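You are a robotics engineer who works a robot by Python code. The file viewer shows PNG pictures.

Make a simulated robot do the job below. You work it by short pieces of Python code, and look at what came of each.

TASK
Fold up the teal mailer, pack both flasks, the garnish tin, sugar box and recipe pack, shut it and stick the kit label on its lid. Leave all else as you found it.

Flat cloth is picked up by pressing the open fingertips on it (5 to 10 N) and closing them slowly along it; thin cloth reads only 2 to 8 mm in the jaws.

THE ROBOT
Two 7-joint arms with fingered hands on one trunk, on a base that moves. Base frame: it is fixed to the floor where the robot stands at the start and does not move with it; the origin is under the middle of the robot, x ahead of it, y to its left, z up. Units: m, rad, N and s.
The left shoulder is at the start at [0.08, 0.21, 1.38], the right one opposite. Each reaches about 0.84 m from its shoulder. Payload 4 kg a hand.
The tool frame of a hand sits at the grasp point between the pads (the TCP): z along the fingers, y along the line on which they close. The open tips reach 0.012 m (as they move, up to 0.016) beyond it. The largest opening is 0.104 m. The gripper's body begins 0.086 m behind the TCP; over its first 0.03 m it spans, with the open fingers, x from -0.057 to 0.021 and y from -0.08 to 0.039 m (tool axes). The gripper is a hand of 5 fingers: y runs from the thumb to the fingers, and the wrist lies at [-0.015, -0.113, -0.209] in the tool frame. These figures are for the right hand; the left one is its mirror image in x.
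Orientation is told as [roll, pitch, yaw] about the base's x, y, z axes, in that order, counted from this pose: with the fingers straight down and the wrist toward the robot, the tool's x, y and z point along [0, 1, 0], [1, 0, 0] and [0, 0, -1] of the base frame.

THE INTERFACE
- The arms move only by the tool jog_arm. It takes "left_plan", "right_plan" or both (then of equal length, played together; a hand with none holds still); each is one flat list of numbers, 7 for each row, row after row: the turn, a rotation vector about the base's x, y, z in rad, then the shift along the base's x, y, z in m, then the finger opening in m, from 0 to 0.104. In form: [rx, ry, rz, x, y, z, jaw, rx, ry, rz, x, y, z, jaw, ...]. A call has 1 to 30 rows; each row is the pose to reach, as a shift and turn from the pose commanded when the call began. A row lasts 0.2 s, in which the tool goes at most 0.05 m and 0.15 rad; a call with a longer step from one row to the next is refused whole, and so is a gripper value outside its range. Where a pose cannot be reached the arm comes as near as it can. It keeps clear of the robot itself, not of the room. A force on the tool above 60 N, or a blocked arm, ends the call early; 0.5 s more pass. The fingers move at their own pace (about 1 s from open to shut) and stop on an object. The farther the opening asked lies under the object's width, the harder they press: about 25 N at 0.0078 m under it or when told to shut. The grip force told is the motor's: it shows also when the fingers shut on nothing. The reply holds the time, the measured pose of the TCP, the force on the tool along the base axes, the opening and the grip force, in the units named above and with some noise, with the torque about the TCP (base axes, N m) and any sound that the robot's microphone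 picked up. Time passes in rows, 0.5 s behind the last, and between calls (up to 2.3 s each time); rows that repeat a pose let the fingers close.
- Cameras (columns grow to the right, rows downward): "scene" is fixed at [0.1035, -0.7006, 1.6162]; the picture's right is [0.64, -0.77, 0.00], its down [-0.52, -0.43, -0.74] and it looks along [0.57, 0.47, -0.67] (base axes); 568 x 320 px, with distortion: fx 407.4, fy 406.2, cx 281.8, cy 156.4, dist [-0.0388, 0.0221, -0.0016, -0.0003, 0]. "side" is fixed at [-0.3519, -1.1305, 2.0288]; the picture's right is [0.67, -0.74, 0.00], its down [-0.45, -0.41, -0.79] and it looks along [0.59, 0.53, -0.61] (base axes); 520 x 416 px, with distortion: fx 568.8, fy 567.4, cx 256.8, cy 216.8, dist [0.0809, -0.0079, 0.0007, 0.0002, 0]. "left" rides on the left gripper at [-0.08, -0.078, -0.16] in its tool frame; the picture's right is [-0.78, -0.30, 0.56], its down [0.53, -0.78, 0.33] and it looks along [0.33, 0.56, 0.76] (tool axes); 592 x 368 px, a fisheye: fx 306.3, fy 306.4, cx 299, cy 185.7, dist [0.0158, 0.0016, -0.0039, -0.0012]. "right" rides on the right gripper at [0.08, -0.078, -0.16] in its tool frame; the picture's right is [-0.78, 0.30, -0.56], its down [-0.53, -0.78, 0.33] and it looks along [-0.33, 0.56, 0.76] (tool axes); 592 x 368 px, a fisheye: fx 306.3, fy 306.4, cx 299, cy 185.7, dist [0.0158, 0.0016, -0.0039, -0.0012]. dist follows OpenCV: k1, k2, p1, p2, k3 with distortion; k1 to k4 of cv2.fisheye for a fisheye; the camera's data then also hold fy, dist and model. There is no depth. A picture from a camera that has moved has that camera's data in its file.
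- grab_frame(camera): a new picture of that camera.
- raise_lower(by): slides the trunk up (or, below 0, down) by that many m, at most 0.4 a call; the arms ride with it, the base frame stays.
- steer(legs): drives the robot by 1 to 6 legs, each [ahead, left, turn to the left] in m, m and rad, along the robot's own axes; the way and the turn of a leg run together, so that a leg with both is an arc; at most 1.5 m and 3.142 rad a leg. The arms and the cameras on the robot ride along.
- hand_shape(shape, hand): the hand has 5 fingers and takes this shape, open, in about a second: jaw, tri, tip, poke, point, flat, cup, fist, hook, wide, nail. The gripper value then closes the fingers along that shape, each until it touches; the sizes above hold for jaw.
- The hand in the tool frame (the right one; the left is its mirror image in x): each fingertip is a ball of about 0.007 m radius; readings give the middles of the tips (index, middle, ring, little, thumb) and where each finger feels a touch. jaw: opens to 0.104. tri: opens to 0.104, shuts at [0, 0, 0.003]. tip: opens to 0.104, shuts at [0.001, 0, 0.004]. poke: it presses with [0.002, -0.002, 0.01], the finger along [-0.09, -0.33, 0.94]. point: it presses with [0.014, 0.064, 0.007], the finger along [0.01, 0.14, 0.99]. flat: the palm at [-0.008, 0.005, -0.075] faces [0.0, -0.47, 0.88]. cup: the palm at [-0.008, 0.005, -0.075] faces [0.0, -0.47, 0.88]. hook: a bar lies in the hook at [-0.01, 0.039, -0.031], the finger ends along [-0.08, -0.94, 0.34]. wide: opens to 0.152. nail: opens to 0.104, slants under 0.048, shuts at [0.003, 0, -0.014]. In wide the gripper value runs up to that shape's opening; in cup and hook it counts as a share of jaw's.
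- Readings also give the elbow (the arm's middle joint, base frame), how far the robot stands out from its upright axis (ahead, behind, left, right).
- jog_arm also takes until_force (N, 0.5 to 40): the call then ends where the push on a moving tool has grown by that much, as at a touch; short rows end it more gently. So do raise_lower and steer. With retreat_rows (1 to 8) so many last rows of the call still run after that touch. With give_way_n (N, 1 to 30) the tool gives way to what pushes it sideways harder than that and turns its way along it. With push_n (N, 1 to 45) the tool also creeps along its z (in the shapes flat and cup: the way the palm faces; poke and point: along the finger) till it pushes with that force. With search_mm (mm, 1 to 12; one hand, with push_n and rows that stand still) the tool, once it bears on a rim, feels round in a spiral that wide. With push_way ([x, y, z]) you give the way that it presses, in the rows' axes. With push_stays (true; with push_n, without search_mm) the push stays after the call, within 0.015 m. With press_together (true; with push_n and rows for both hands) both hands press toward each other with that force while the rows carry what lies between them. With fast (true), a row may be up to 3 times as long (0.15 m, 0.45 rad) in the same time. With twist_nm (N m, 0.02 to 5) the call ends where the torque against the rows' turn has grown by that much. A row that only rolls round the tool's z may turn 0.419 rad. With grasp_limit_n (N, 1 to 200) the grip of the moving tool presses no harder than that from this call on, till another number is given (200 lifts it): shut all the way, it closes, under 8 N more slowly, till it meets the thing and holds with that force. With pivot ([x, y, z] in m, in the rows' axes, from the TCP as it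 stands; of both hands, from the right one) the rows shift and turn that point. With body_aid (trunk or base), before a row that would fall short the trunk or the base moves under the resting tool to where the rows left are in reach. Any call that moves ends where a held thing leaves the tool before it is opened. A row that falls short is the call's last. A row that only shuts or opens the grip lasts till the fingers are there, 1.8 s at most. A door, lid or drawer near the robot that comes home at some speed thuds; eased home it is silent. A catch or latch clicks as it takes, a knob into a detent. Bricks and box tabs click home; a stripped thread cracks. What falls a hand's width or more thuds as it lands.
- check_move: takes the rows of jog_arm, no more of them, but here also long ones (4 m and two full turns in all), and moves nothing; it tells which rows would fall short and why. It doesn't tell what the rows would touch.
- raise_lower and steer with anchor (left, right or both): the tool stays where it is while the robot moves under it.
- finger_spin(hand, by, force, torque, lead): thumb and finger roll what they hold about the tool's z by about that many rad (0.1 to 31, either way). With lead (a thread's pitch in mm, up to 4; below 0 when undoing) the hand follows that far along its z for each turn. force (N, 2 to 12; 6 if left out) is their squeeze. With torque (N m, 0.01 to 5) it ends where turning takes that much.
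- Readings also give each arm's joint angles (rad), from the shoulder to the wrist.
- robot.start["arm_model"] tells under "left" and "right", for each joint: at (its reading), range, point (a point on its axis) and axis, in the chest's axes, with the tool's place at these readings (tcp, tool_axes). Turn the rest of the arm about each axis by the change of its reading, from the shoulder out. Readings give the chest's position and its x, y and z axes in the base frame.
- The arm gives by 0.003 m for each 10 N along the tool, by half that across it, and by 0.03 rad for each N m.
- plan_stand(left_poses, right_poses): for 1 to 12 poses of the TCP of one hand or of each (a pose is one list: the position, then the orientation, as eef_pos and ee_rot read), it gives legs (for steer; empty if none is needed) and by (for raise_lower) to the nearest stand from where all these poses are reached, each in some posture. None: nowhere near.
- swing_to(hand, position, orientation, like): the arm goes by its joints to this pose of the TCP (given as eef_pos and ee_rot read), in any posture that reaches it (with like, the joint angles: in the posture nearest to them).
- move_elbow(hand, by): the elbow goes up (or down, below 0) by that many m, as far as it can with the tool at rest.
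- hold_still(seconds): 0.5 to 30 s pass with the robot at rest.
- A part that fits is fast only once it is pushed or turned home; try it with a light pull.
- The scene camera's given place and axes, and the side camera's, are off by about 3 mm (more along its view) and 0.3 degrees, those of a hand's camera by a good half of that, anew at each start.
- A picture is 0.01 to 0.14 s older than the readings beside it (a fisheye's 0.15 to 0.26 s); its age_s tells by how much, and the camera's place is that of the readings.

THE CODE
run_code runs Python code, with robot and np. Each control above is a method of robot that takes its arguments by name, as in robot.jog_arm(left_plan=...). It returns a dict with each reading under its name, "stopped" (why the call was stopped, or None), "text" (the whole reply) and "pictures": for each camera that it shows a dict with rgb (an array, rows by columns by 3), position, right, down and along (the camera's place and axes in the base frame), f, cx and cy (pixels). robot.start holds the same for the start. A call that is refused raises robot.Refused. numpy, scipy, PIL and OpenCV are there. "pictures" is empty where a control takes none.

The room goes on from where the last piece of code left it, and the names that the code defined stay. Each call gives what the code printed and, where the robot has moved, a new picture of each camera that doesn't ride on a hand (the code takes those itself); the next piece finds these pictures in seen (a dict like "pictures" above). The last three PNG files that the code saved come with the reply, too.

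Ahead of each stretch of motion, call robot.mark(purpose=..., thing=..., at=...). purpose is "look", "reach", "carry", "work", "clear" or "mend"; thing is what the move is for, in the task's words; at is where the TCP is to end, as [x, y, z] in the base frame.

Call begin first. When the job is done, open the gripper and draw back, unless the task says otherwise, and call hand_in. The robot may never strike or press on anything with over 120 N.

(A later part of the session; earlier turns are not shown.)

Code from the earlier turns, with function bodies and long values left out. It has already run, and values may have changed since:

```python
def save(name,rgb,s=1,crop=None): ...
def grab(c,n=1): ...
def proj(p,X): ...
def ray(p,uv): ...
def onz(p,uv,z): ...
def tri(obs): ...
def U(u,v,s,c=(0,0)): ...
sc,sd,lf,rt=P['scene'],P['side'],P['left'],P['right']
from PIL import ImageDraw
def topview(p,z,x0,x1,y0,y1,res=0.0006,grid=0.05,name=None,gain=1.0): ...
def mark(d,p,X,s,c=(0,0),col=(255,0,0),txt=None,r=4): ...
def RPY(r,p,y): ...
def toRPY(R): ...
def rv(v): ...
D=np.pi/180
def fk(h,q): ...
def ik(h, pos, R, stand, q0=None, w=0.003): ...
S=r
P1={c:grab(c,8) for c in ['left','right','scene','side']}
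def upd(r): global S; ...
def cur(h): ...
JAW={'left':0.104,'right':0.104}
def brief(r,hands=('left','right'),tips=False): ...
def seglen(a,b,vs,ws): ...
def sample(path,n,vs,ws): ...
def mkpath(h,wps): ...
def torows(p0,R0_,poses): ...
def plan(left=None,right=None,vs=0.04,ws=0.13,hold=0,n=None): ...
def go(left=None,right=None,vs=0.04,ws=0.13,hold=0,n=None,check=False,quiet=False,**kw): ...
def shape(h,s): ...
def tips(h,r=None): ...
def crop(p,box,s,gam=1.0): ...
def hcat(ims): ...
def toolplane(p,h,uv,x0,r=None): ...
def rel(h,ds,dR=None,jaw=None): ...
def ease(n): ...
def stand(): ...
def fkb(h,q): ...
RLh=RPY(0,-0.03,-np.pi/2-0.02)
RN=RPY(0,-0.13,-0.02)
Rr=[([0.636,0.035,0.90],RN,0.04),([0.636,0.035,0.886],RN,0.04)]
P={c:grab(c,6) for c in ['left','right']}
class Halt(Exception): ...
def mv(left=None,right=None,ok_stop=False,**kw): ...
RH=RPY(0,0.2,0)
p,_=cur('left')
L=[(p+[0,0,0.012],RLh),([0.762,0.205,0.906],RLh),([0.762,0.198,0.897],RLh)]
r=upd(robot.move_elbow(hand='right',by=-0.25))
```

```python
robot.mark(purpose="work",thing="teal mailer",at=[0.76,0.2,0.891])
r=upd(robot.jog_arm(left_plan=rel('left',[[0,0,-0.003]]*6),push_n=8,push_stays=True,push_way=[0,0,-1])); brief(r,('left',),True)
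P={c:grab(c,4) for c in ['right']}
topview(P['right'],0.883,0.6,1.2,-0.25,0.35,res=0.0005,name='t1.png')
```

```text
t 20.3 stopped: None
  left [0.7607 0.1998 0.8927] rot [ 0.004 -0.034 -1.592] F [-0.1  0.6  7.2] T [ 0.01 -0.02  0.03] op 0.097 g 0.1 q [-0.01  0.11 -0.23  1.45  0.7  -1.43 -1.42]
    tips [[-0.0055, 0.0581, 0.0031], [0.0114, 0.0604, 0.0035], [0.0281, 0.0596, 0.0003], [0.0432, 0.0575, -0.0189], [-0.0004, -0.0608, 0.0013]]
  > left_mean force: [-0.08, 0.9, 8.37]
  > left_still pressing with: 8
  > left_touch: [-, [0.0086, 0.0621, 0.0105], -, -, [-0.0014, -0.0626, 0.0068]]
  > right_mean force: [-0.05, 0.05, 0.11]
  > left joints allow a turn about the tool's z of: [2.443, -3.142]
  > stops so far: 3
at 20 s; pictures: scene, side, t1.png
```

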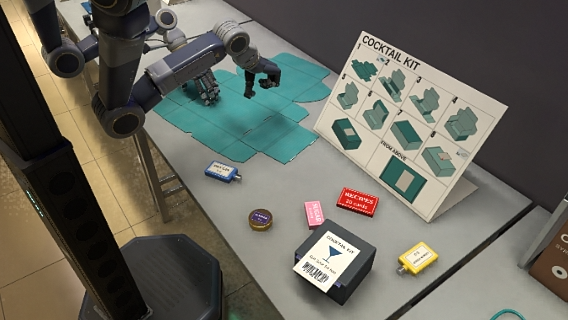

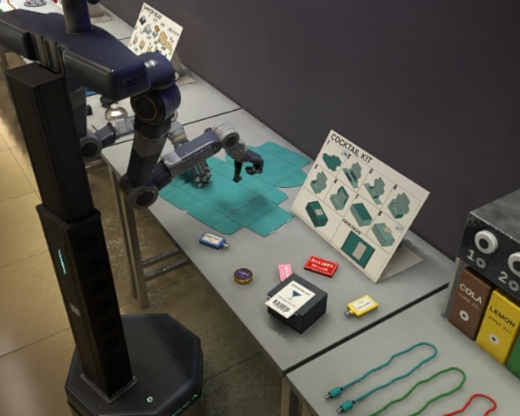

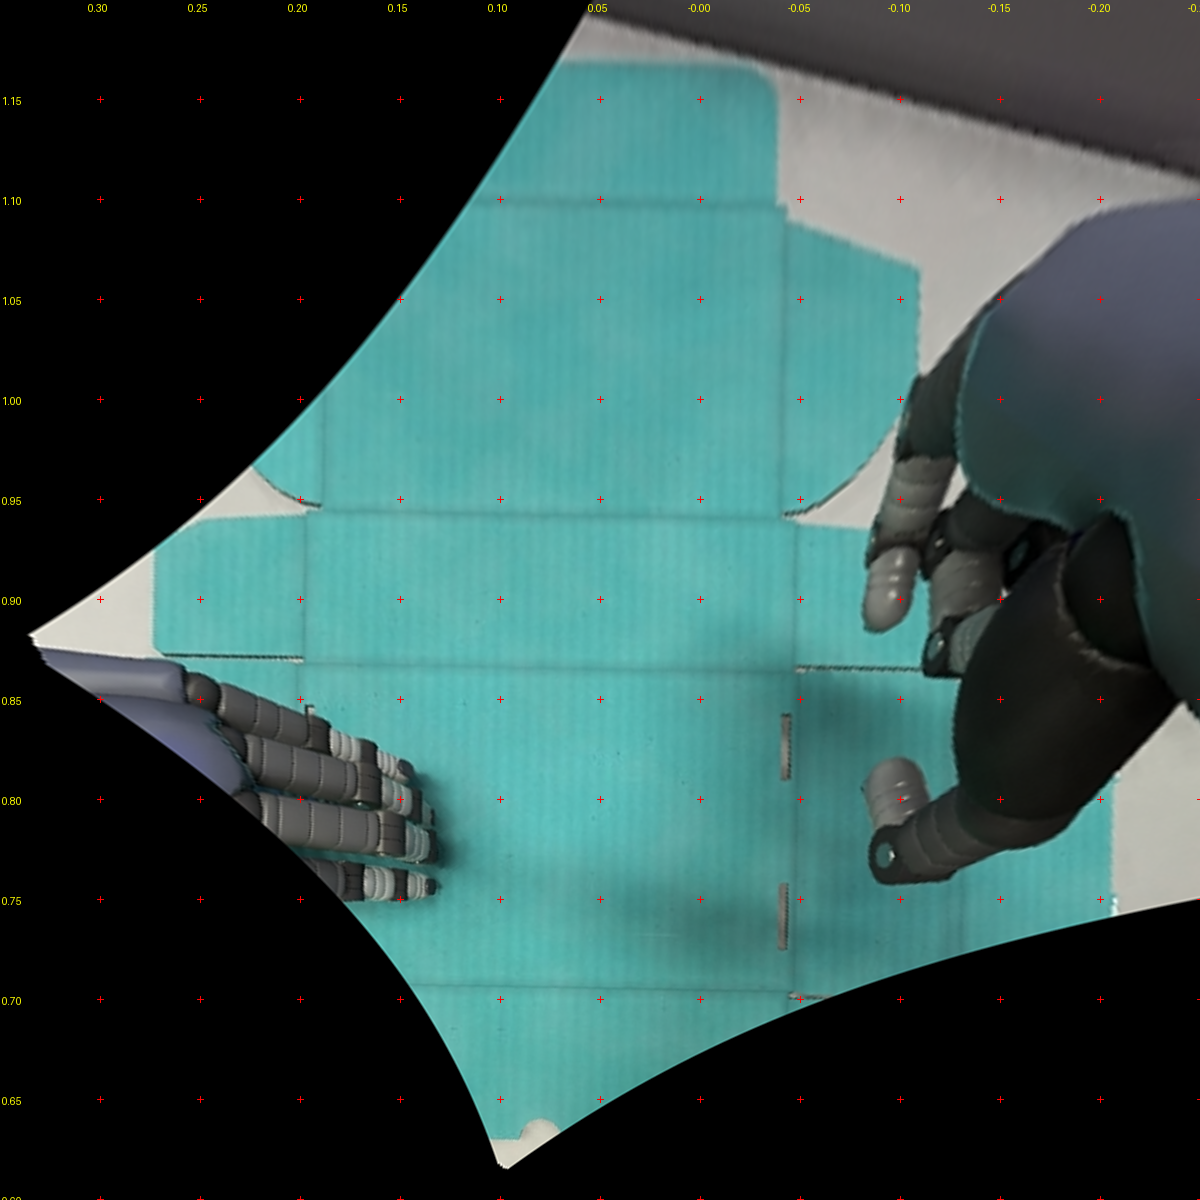

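```python
def rows(h,lst):
    o=[]
    for rot,d in lst: o+=list(rot)+list(d)+[JAW[h]]
    return [float(x) for x in o]
robot.mark(purpose="carry",thing="teal mailer",at=[0.76,0.29,0.892])
a=grab('left',2)
r=upd(robot.jog_arm(left_plan=rows('left',[([-0.012,0,0],[0,y,0]) for y in (0.002,0.01,0.02,0.03)]),push_n=7,push_stays=True,push_way=[0,0,-1])); brief(r,('left',),True)
b=grab('left',2)
hcat([crop(a,(0,0,592,368),1.3),crop(b,(0,0,592,368),1.3)]).save('a.png')
```

```text
t 21.8 stopped: None
  left [0.7607 0.2279 0.893 ] rot [ 0.004 -0.035 -1.591] F [ 0.  -2.9  6.5] T [ 0.43  0.   -0.01] op 0.098 g 0.1 q [ 0.05  0.09 -0.18  1.47  0.7  -1.49 -1.5 ]
    tips [[-0.0055, 0.0581, 0.0031], [0.0109, 0.0595, 0.0046], [0.0281, 0.0596, 0.0003], [0.0432, 0.0575, -0.0189], [-0.0003, -0.0572, 0.0019]]
  > left_still pressing with: 7
  > left_touch: [-, -, -, -, [-0.0022, -0.0606, 0.0079]]
  > left joints allow a turn about the tool's z of: [2.618, -3.142]
  > stops so far: 3
at 22 s; pictures: scene, side, a.png
```

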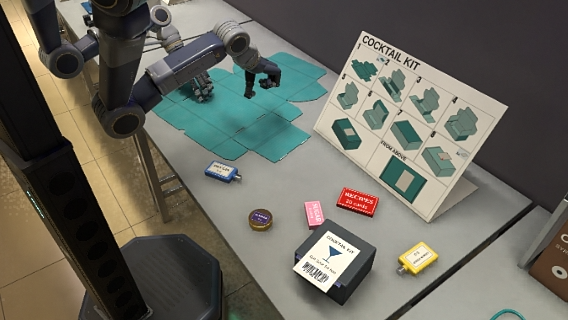

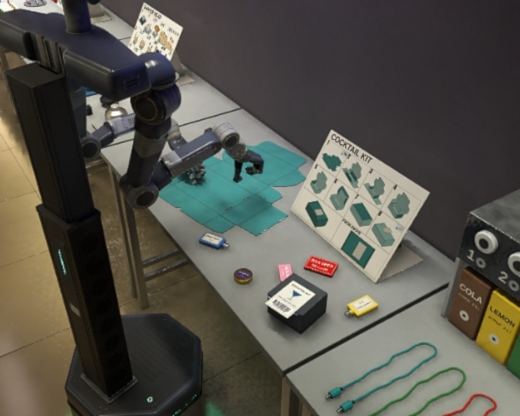

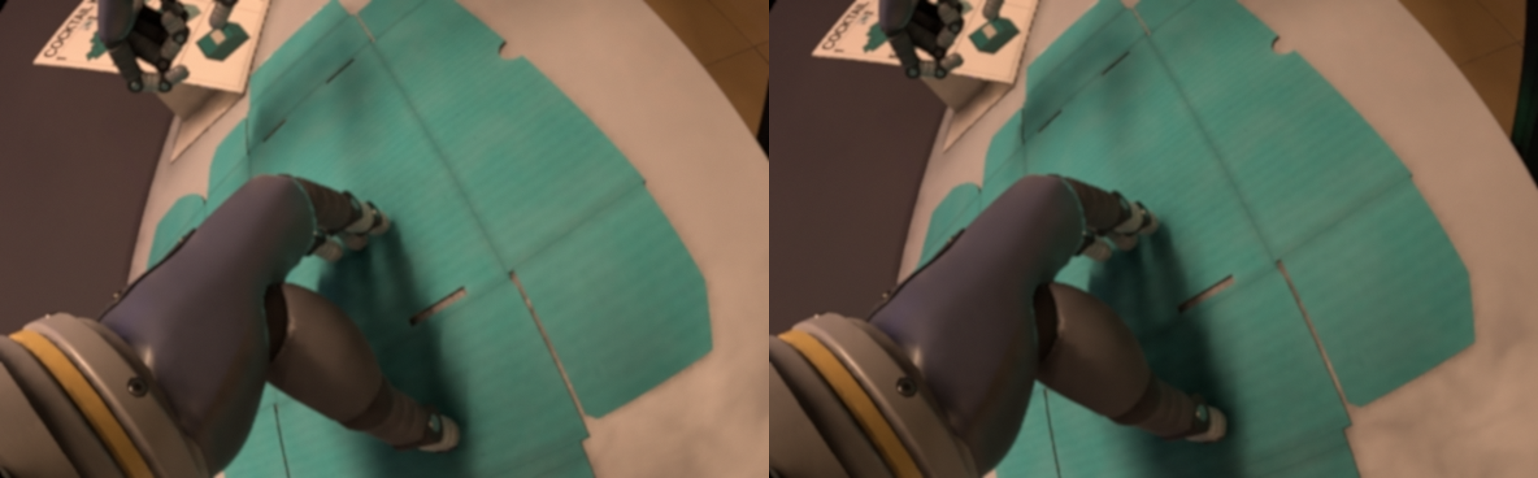

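```python
r=upd(robot.jog_arm(left_plan=rows('left',[([0.009,0,0],[0,y,0]) for y in (0.004,0.016,0.032,0.048,0.058,0.06)]),push_n=9,push_stays=True,push_way=[0,0,-1])); brief(r,('left',),True)
P={c:grab(c,4) for c in ['right','left']}
topview(P['right'],0.883,0.6,1.2,-0.2,0.4,res=0.0005,name='t1.png')
topview(P['left'],0.883,0.58,0.95,-0.15,0.48,res=0.0005,name='t2.png')
```

```text
t 25.4 stopped: None
  left [0.7615 0.2872 0.8935] rot [ 0.002 -0.025 -1.591] F [ 0.7 -3.   9.6] T [ 0.52  0.02 -0.01] op 0.0943 g 0.1 q [ 0.16  0.09 -0.1   1.48  0.68 -1.62 -1.64]
    tips [[-0.0055, 0.0581, 0.0031], [0.011, 0.0606, 0.0041], [0.0281, 0.0596, 0.0003], [0.0432, 0.0575, -0.0189], [0.0008, -0.0531, 0.0015]]
  > left_still pressing with: 9
  > left_touch: [-, -, -, -, [-0.0039, -0.0601, 0.0089]]
  > left joints allow a turn about the tool's z of: [2.618, -3.665]
  > stops so far: 3
at 26 s; pictures: scene, side, t1.png, t2.png
```

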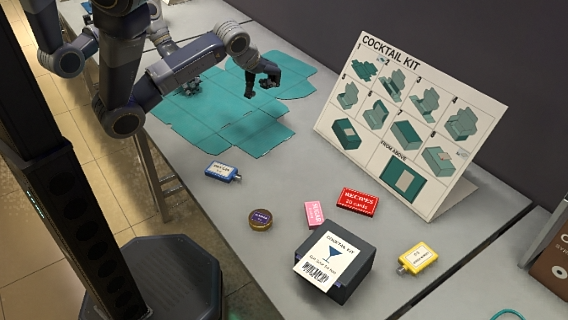

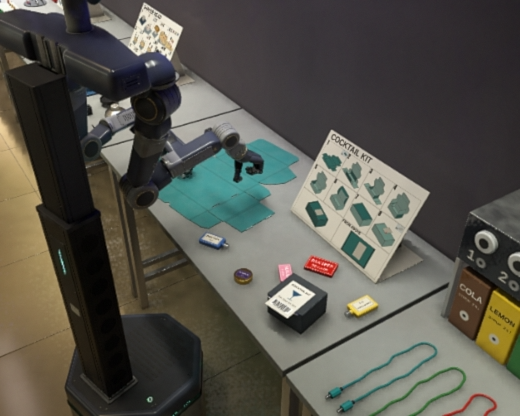

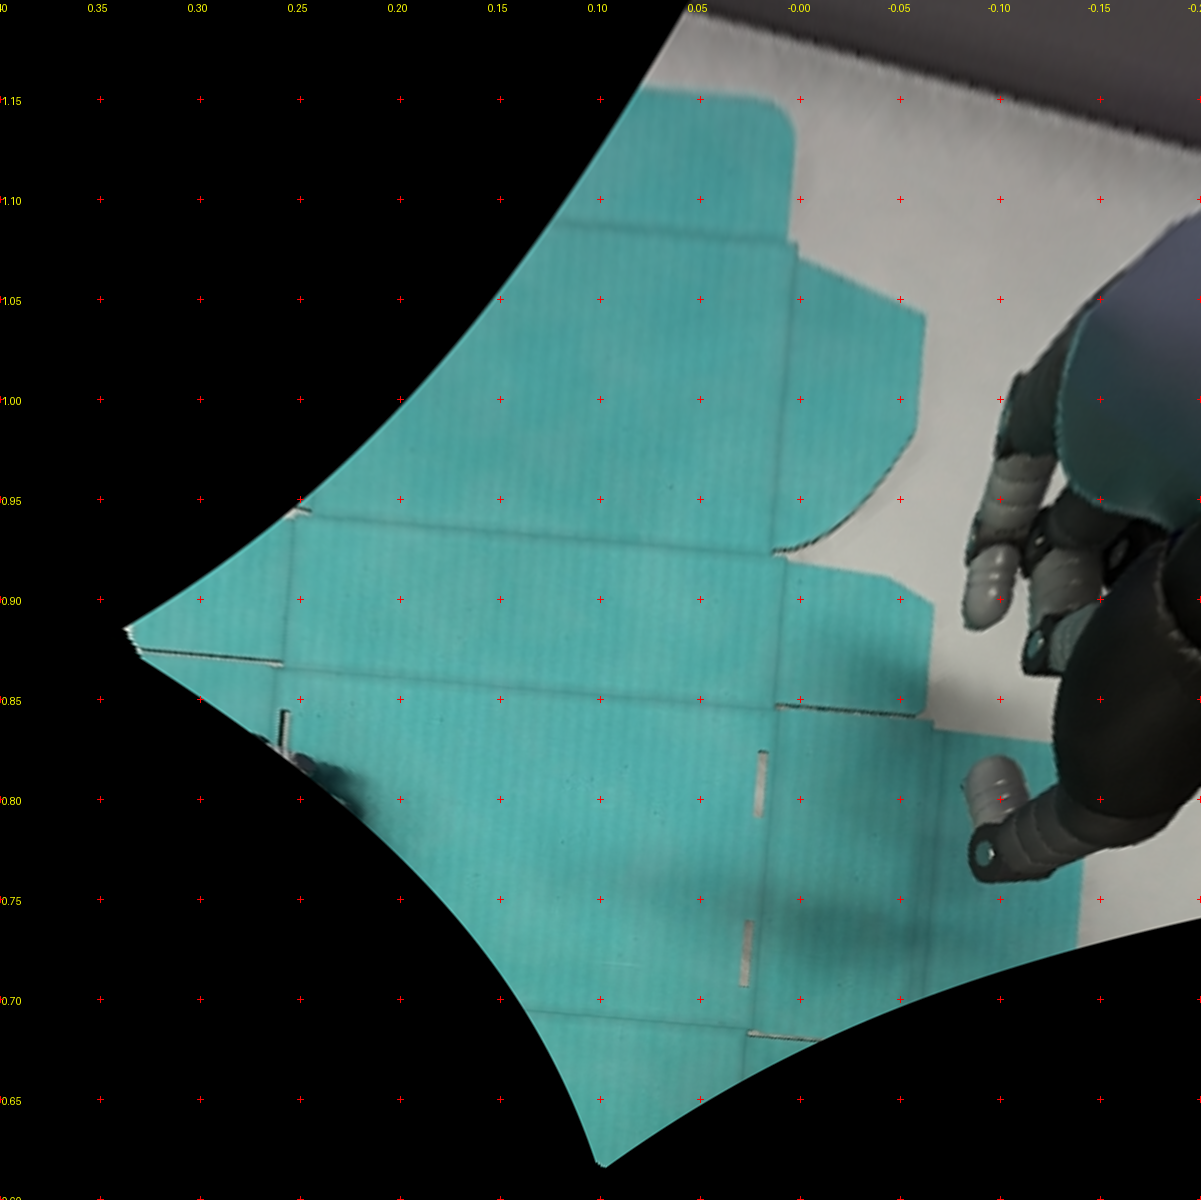

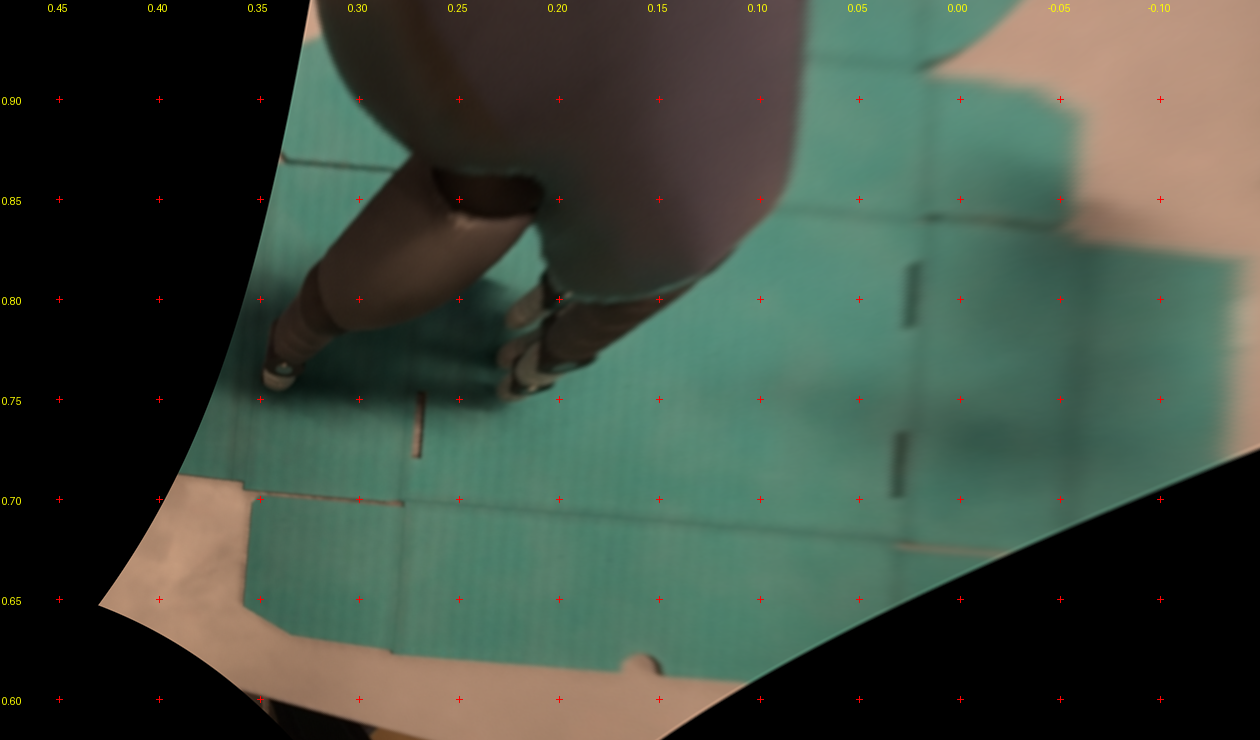

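```python
A_=0.0805;B_=0.1255;HF=0.077;HB=0.0775;LD=0.158;LW=0.1155;TK=0.071;TW=0.1115;LF=0.069;EC=0.1225;EL=0.077;HS=0.0775;ST=0.0065;HI=0.075
PAN={}
def addp(n,par,hp,ax,poly): PAN[n]=(par,None if hp is None else np.array([hp[0],hp[1],0.]),None if ax is None else np.array([ax[0],ax[1],0.]),np.c_[np.array(poly,float),np.zeros(len(poly))])
addp('base',None,None,None,[(-A_,-B_),(A_,-B_),(A_,B_),(-A_,B_)])
addp('F','base',(-A_,0),(0,1),[(-A_,-EC),(-A_,EC),(-A_-HF,EC),(-A_-HF,0.01),(-A_-HF+0.008,0.007),(-A_-HF+0.01,0),(-A_-HF+0.008,-0.007),(-A_-HF,-0.01),(-A_-HF,-EC)])
addp('B','base',(A_,0),(0,-1),[(A_,-EC),(A_+HB,-EC),(A_+HB,EC),(A_,EC)])
uL=A_+HB
addp('Lid','B',(uL,0),(0,-1),[(uL,-LW),(uL+LD,-LW),(uL+LD,LW),(uL,LW)])
uT=uL+LD
addp('T','Lid',(uT,0),(0,-1),[(uT,-TW),(uT+TK-0.02,-TW),(uT+TK-0.006,-TW+0.006),(uT+TK,-TW+0.02),(uT+TK,TW-0.02),(uT+TK-0.006,TW-0.006),(uT+TK-0.02,TW),(uT,TW)])
for s,n in((1,'L'),(-1,'R')):
    addp('EF'+n,'F',(0,s*EC),(s,0),[(-A_-0.003,s*EC),(-A_-0.003,s*(EC+EL-0.004)),(-A_-0.007,s*(EC+EL)),(-A_-0.058,s*(EC+EL)),(-A_-0.071,s*(EC+0.053)),(-A_-0.075,s*EC)])
    addp('EB'+n,'B',(0,s*EC),(s,0),[(A_+0.003,s*EC),(A_+0.003,s*(EC+EL-0.004)),(A_+0.007,s*(EC+EL)),(A_+0.059,s*(EC+EL)),(A_+0.072,s*(EC+0.053)),(A_+0.0755,s*EC)])
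    addp('W'+n,'Lid',(0,s*LW),(s,0),[(uL+0.002,s*LW),(uL+0.007,s*(LW+0.018)),(uL+0.02,s*(LW+0.036)),(uL+0.042,s*(LW+0.055)),(uL+0.067,s*(LW+LF)),(uL+0.126,s*(LW+LF)),(uL+0.151,s*LW)])
    addp('S'+n,'base',(0,s*B_),(s,0),[(-A_,s*B_),(A_,s*B_),(A_,s*(B_+HS)),(-A_,s*(B_+HS))])
    addp('M'+n,'S'+n,(0,s*(B_+HS)),(s,0),[(-A_+0.004,s*(B_+HS)),(A_-0.004,s*(B_+HS)),(A_-0.004,s*(B_+HS+ST)),(-A_+0.004,s*(B_+HS+ST))])
    v0=B_+HS+ST;v1=v0+HI
    addp('I'+n,'M'+n,(0,s*v0),(s,0),[(-A_+0.004,s*v0),(A_-0.004,s*v0),(A_-0.005,s*v1),(0.056,s*v1),(0.055,s*(v1+0.003)),(0.028,s*(v1+0.003)),(0.027,s*v1),(-0.027,s*v1),(-0.028,s*(v1+0.003)),(-0.055,s*(v1+0.003)),(-0.056,s*v1),(-A_+0.005,s*v1)])
ZT=0.883
BOX=dict(x=0.773,y=0.146,yaw=-0.08)
def Tp(n,B):
    par,hp,ax,poly=PAN[n]
    if par is None: return rv([0,0,B['yaw']]),np.array([B['x'],B['y'],B.get('z',ZT)])
    R,t=Tp(par,B); Ri=rv(ax*B.get(n,0)*D)
    return R@Ri,R@(hp-Ri@hp)+t
def PT(n,u,v,w=0,B=None):
    R,t=Tp(n,B or BOX); return R@np.array([u,v,w])+t
def W(u,v,z=0,B=None): return PT('base',u,v,z,B)
def overlay(p,B=None,s=2.5,box=None,gam=0.8,names=None,extra=None):
    B=B or BOX; H,Wd=np.asarray(p['rgb']).shape[:2]; box=box or (0,0,Wd,H)
    im=crop(p,box,s,gam); d=ImageDraw.Draw(im)
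    for n in names or PAN:
        R,t=Tp(n,B); poly=PAN[n][3]@R.T+t
        pts=np.concatenate([np.linspace(poly[i],poly[(i+1)%len(poly)],8) for i in range(len(poly))])
        ok=(pts-p['position'])@p['along']>0.0
        uv=(proj(p,pts)-box[:2]+.5)*s-.5
        for i in range(len(uv)-1):
            if ok[i] and ok[i+1]: d.line([*uv[i],*uv[i+1]],fill=(255,60,60),width=1)
    if extra is not None: mark(d,p,extra,s,box[:2],col=(255,255,0))
    return im
overlay(P['right']).save('a.png'); overlay(P['left']).save('b.png')
qa=np.array(S['right_joint angles'])
RH=RPY(0,0.2,BOX['yaw']-0.25)
e=PT('WR',uL+0.141,-0.143); print('flap edge point',e)
tgt=e+RH@np.array([0,-0.027+0.012,0.004])+[0,0,0.03]
qb,e1,er,el=ik('right',tgt,RH,stand(),np.array([-0.3,0.75,0.3,0.7,0,-0.8,0.2])); print(tgt,qb,e1,er,el)
for t in np.linspace(0,1,7):
    a,B,pts=fkb('right',qa+(qb-qa)*t); print('  ',a.round(3),toRPY(B).round(2),pts[3].round(2))
```

```text
flap edge point [ 1.0596 -0.0204  0.883 ]
[ 1.045  -0.0154  0.9121] [-0.1271  0.8233  0.2156  0.6088 -0.3273 -1.007   0.3958] 1.2426806033588162e-05 0.00018126500576930618 [ 0.6745 -0.0056  1.164 ]
   [ 0.796 -0.041  0.981] [-0.    0.05 -0.  ] [0.43 0.04 1.09]
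   [ 0.8   -0.098  0.921] [-0.12  0.18 -0.08] [ 0.44 -0.02  1.08]
   [ 0.827 -0.155  0.892] [-0.23  0.22 -0.18] [ 0.47 -0.06  1.08]
   [ 0.876 -0.189  0.886] [-0.27  0.2  -0.27] [ 0.52 -0.08  1.09]
   [ 0.938 -0.183  0.891] [-0.24  0.17 -0.34] [ 0.58 -0.08  1.11]
   [ 1.    -0.126  0.9  ] [-0.15  0.16 -0.36] [ 0.63 -0.05  1.13]
   [ 1.044 -0.015  0.911] [ 0.    0.2  -0.33] [ 0.67 -0.01  1.16]
at 26 s; pictures: a.png, b.png
```

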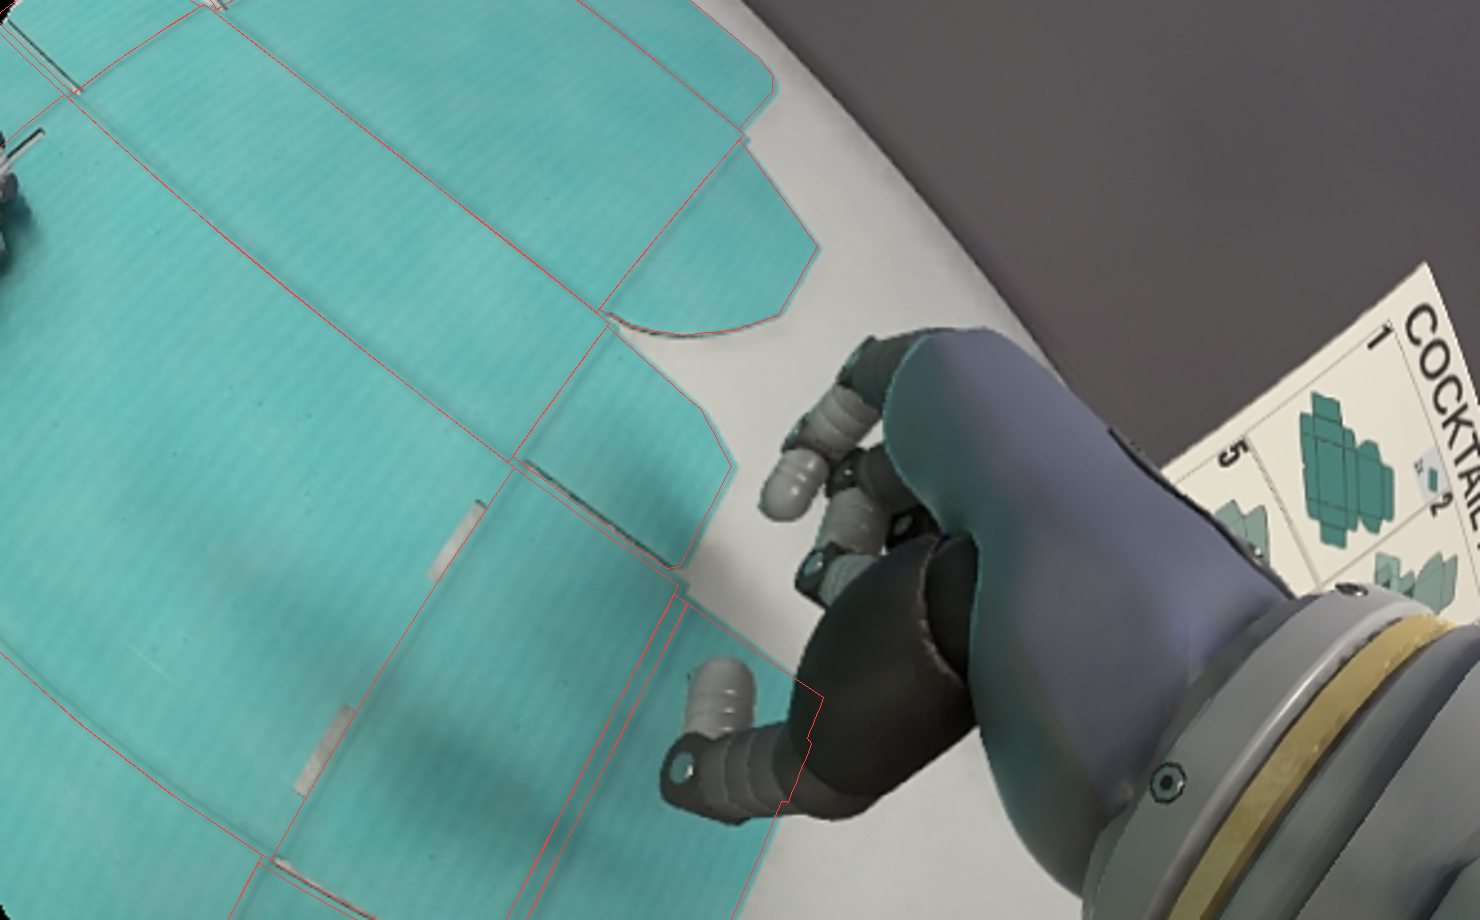

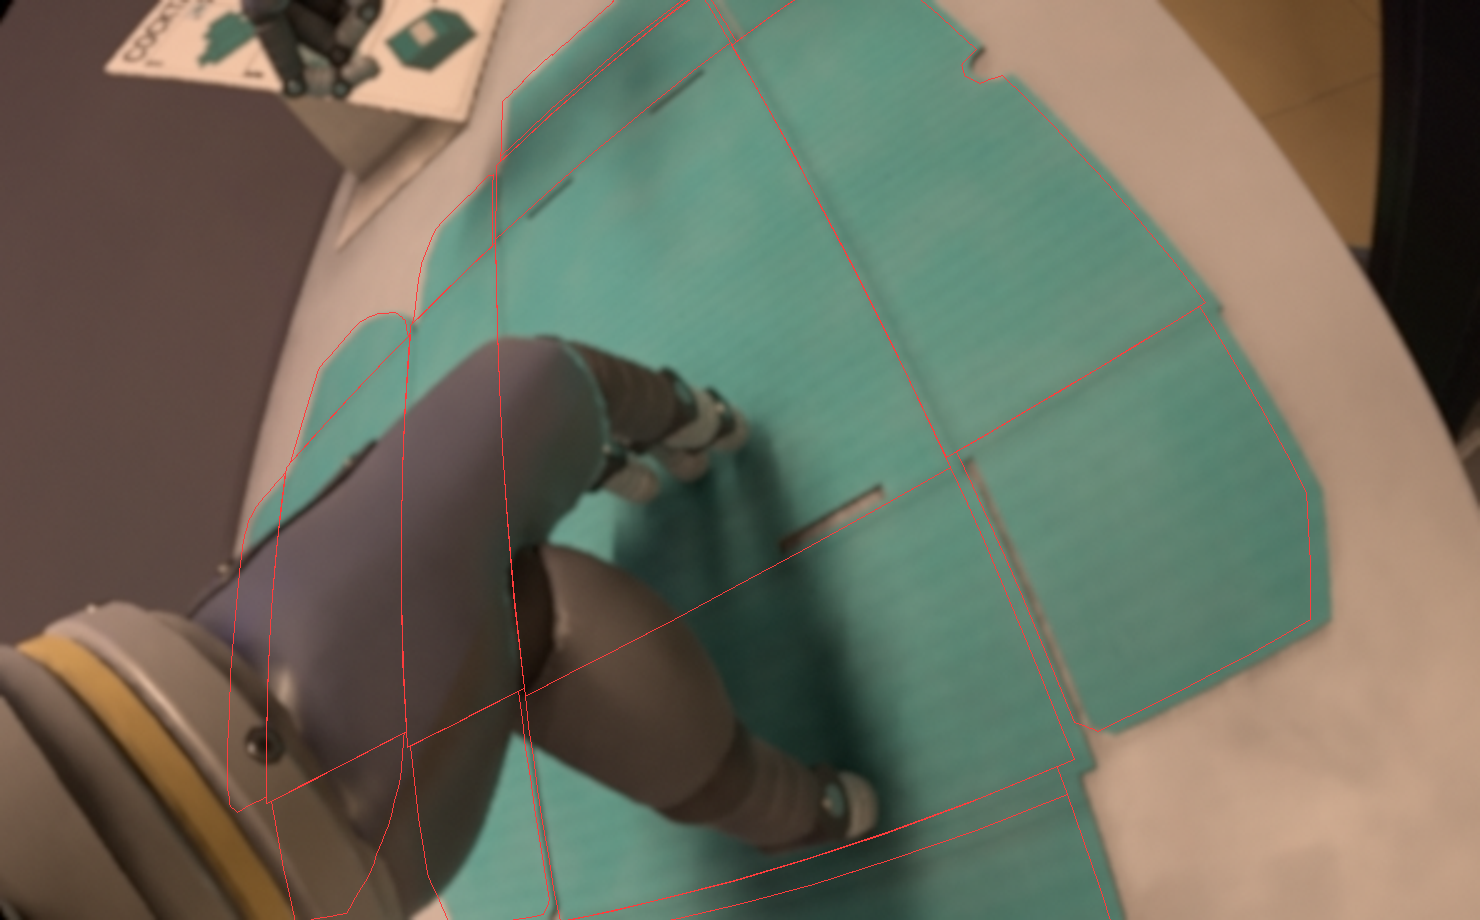

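```python
BOX.update(x=0.7735,y=0.1465)
robot.mark(purpose="work",thing="mailer base, held down",at=[0.76,0.285,0.892])
r=upd(robot.jog_arm(left_plan=rows('left',[([0.014,0,0],[0,-0.003,0])]*3),push_n=12,push_stays=True,push_way=[0,0,-1])); brief(r,('left',))
RH=RPY(0,0.2,-0.33)
e=PT('WR',uL+0.1385,-0.15); nrm=np.array([np.cos(-0.33),np.sin(-0.33),0])
NI=np.array([0.001,0.027,-0.004])   # index nail edge in tool frame (estimate)
tgt=e+nrm*0.012-RH@NI; tgt[2]=0.880-(RH@NI)[2]
print(e,tgt)
robot.mark(purpose="reach",thing="mailer lid flap, for the back wall",at=list(tgt))
r=mv(right=[(tgt+[-0.03,0,0.05],RH),(tgt+[0,0,0.02],RH),(tgt+[0,0,0.008],RH)],vs=0.035)
r=upd(robot.jog_arm(right_plan=rel('right',[[0,0,-0.003]]*6),push_n=3,push_way=[0,0,-1])); brief(r,('right',),True); print(S['right_elbow'])
P={c:grab(c,4) for c in ['right','left']}
overlay(P['right']).save('a.png'); crop(P['right'],(250,130,400,260),8,0.8).save('b.png')
```

```text
t 26.6 stopped: None
  left [0.7611 0.2864 0.8935] rot [ 0.004 -0.023 -1.592] F [-0.6  0.2 12.3] T [-0.01 -0.03 -0.03] op 0.0943 g 0.0 q [ 0.16  0.09 -0.1   1.48  0.68 -1.61 -1.64]
  > left_mean force: [0.47, 0.6, 10.83]
  > left_still pressing with: 12
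  > left_touch: [-, [0.0091, 0.0608, 0.0118], -, -, [-0.0043, -0.0616, 0.0083]]
  > right_mean force: [-0.51, 0.16, -0.01]
  > left joints allow a turn about the tool's z of: [2.618, -3.665]
  > stops so far: 3
[ 1.0571 -0.0267  0.883 ] [ 1.0423 -0.0227  0.8814]
t 28.8 stopped: None
  right [ 1.0426 -0.0243  0.8907] rot [ 0.001  0.197 -0.325] F [ 0.3 -0.7  0. ] T [0.   0.03 0.04] op 0.0413 g 0.1 q [ 0.21  0.87 -0.85  0.59  0.35 -0.95  0.69]
  > left_still pressing with: 12
  > left_touch: [-, [0.0095, 0.0626, 0.0117], -, -, [-0.0039, -0.0626, 0.0075]]
  > right joints allow a turn about the tool's z of: [0.524, -0.873]
  > stops so far: 3
t 30.5 stopped: None
  right [ 1.0411 -0.0255  0.88  ] rot [ 0.001  0.198 -0.332] F [-0.5 -0.1  0.4] T [-0.01  0.01 -0.01] op 0.0413 g 0.1 q [ 0.2   0.87 -0.85  0.55  0.35 -0.91  0.7 ]
    tips [[0.001, 0.0279, -0.014], [-0.0085, -0.004, -0.0465], [-0.0251, -0.0071, -0.0559], [-0.0358, -0.0089, -0.062], [0.0013, -0.0287, -0.0155]]
  > left_mean force: [-0.3, 2.28, 11.35]
  > left_still pressing with: 12
  > left_touch: [-, [0.0089, 0.0634, 0.0105], -, -, [-0.0044, -0.0621, 0.0084]]
  > right_mean force: [0.25, 0.11, 0.0]
  > right joints allow a turn about the tool's z of: [0.524, -0.873]
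  > stops so far: 3
[0.6851, -0.0914, 1.1754]
at 31 s; pictures: scene, side, a.png, b.png
```

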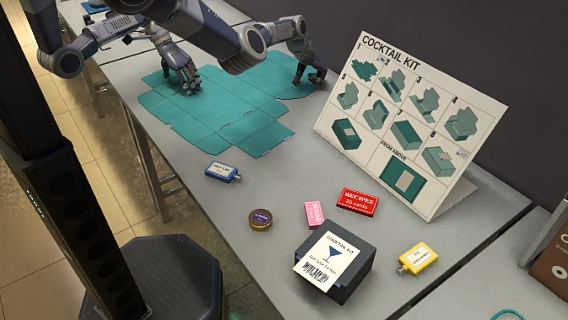

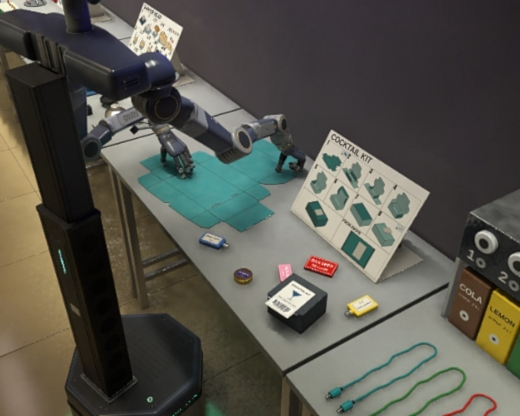

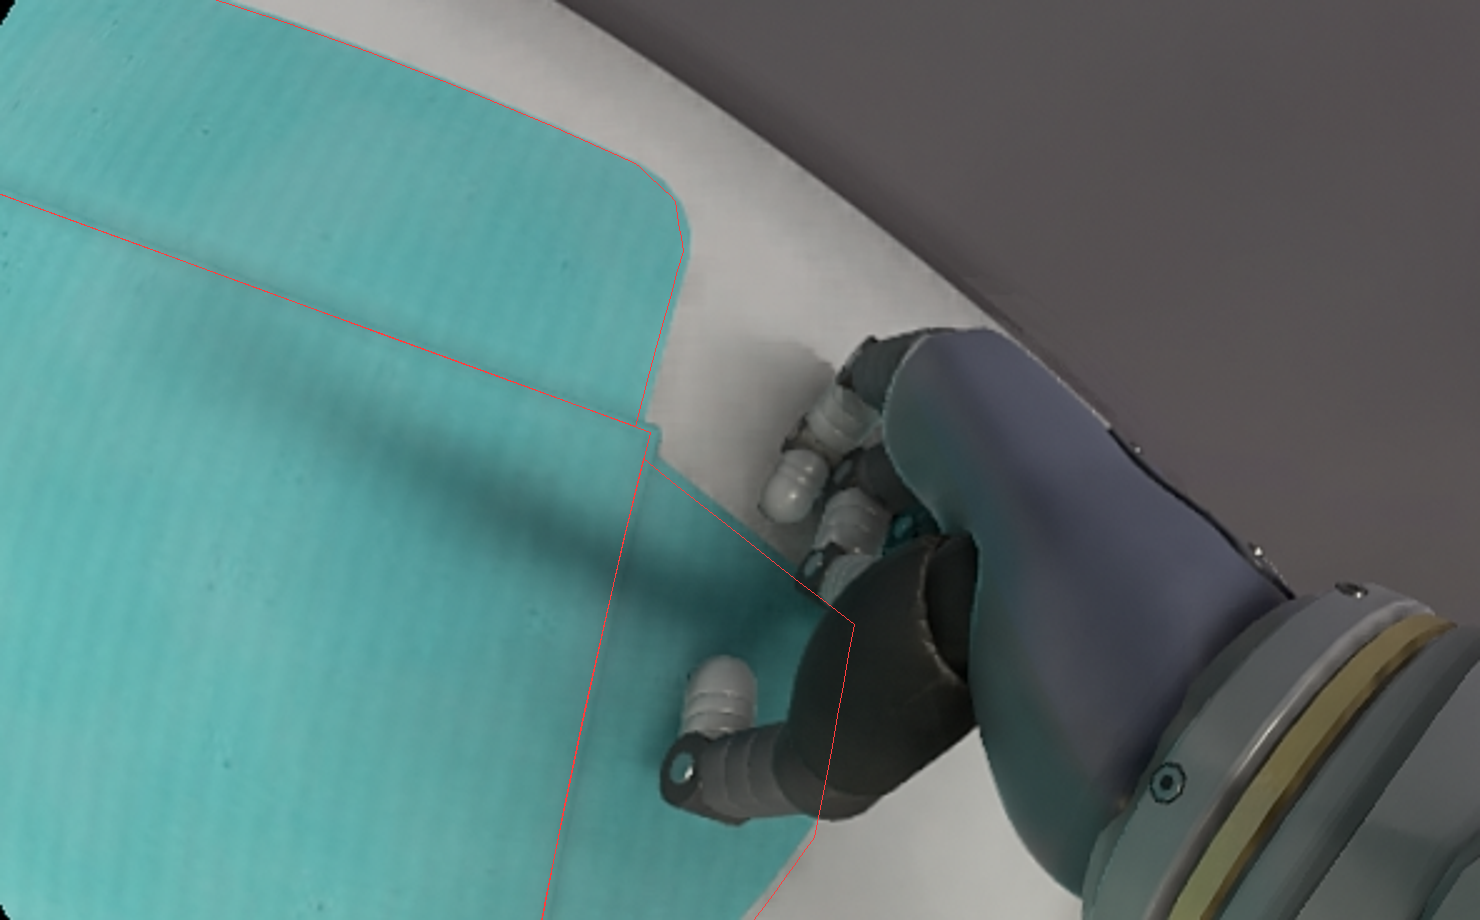

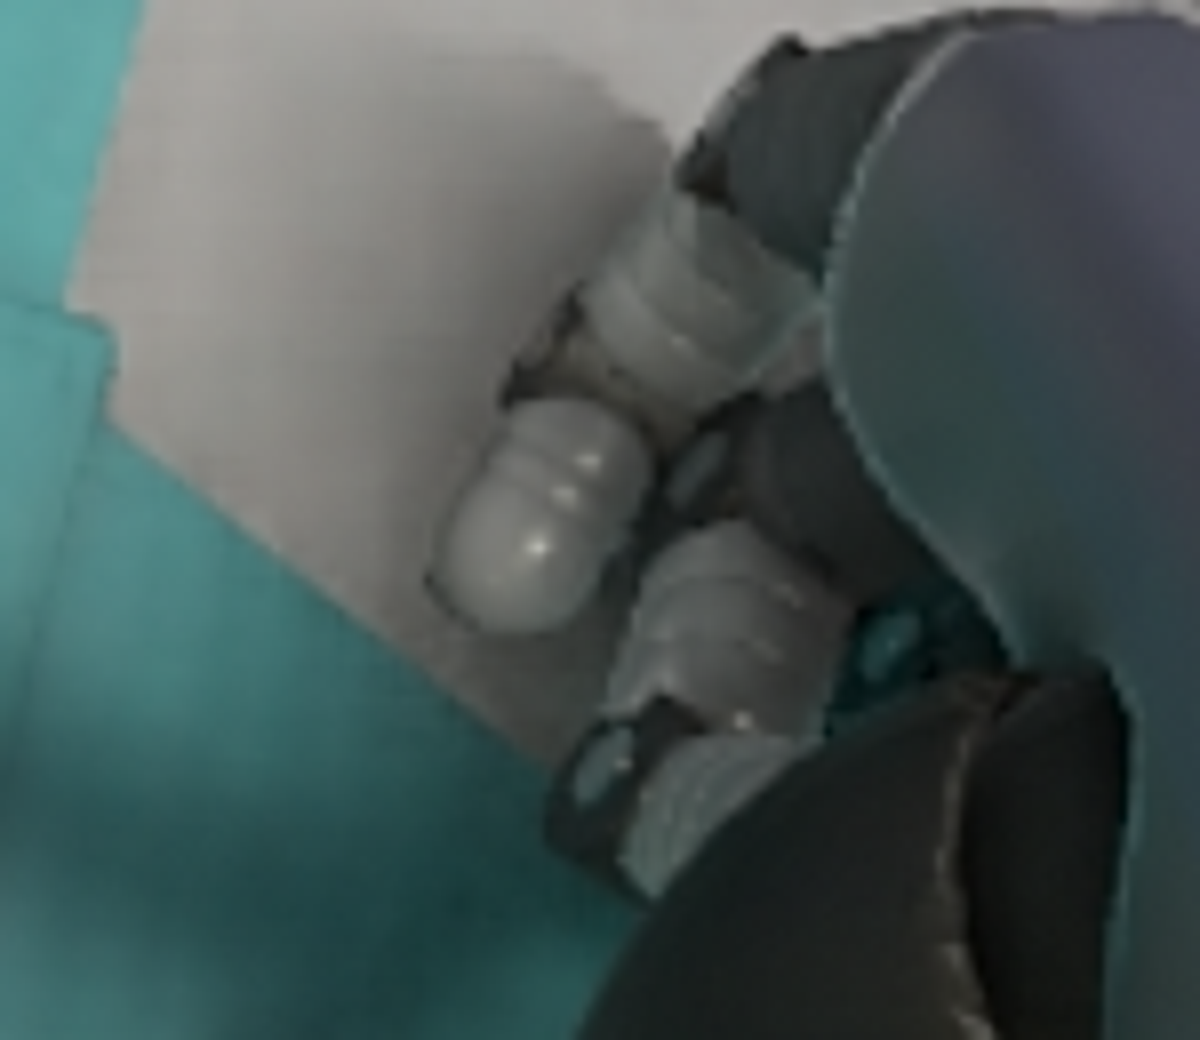

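```python
robot.mark(purpose="work",thing="mailer back wall, nail under the lid flap",at=[1.028,-0.021,0.877])
r=upd(robot.jog_arm(right_plan=rel('right',[[0,0,-0.001]]*5),push_n=3,push_way=[0,0,-1],push_stays=True)); brief(r,('right',),True)
```

```text
t 32.2 stopped: None
  right [ 1.042  -0.0251  0.8777] rot [ 0.003  0.19  -0.332] F [-0.5  0.   3.9] T [-0.03 -0.14 -0.03] op 0.0406 g 0.1 q [ 0.19  0.87 -0.84  0.54  0.35 -0.9   0.7 ]
    tips [[0.002, 0.0271, -0.0137], [-0.0085, -0.004, -0.0465], [-0.0251, -0.0071, -0.0559], [-0.0358, -0.0089, -0.062], [0.0013, -0.0287, -0.0155]]
  > left_mean force: [-0.58, 1.27, 11.48]
  > left_still pressing with: 12
  > left_touch: [-, [0.0088, 0.0623, 0.0128], -, -, [-0.0035, -0.0628, 0.008]]
  > right_mean force: [-0.16, -0.65, 3.02]
  > right_still pressing with: 3
  > right_touch: [[0.0036, 0.0315, -0.0079], -, -, -, -]
  > right joints allow a turn about the tool's z of: [0.524, -0.873]
  > stops so far: 3
at 32 s; pictures: scene, side
```

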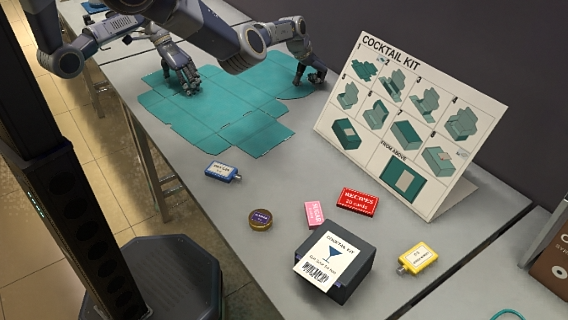

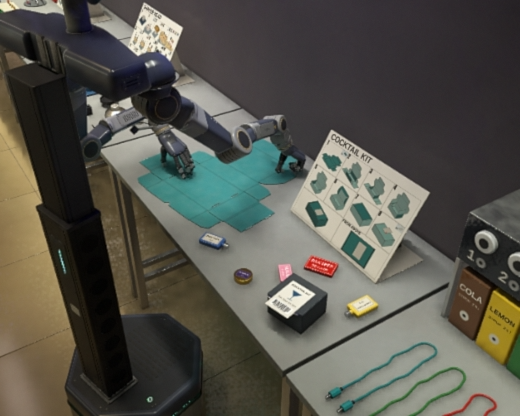

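```python
ds=[-nrm*s for s in (0.003,0.006,0.009,0.012,0.014,0.016,0.016,0.016)]
r=upd(robot.jog_arm(right_plan=rel('right',ds),push_n=3,push_way=[0,0,-1],push_stays=True)); brief(r,('right',),True)
P={c:grab(c,4) for c in ['right','left']}
overlay(P['right']).save('a.png'); crop(P['right'],(250,130,400,260),8,0.8).save('b.png')
```

```text
t 36.4 stopped: None
  right [ 1.0284 -0.0215  0.8799] rot [ 0.002  0.193 -0.335] F [ 4.1 -5.2  1.4] T [ 0.01 -0.03 -0.09] op 0.0418 g 0.0 q [ 0.24  0.82 -0.86  0.66  0.3  -0.96  0.73]
    tips [[0.0016, 0.0275, -0.014], [-0.0085, -0.004, -0.0465], [-0.0251, -0.0071, -0.0559], [-0.0358, -0.0089, -0.062], [0.0013, -0.0287, -0.0155]]
  > left_mean force: [-1.98, 1.8, 12.82]
  > left_still pressing with: 12
  > left_touch: [-, [0.009, 0.0592, 0.0124], -, -, [-0.0021, -0.0613, 0.0081]]
  > right_mean force: [5.66, -4.2, 2.98]
  > right_still pressing with: 3
  > right_touch: [[0.0023, 0.0235, -0.0067], -, -, -, -]
  > right joints allow a turn about the tool's z of: [0.698, -1.047]
  > stops so far: 3
at 37 s; pictures: scene, side, a.png, b.png
```

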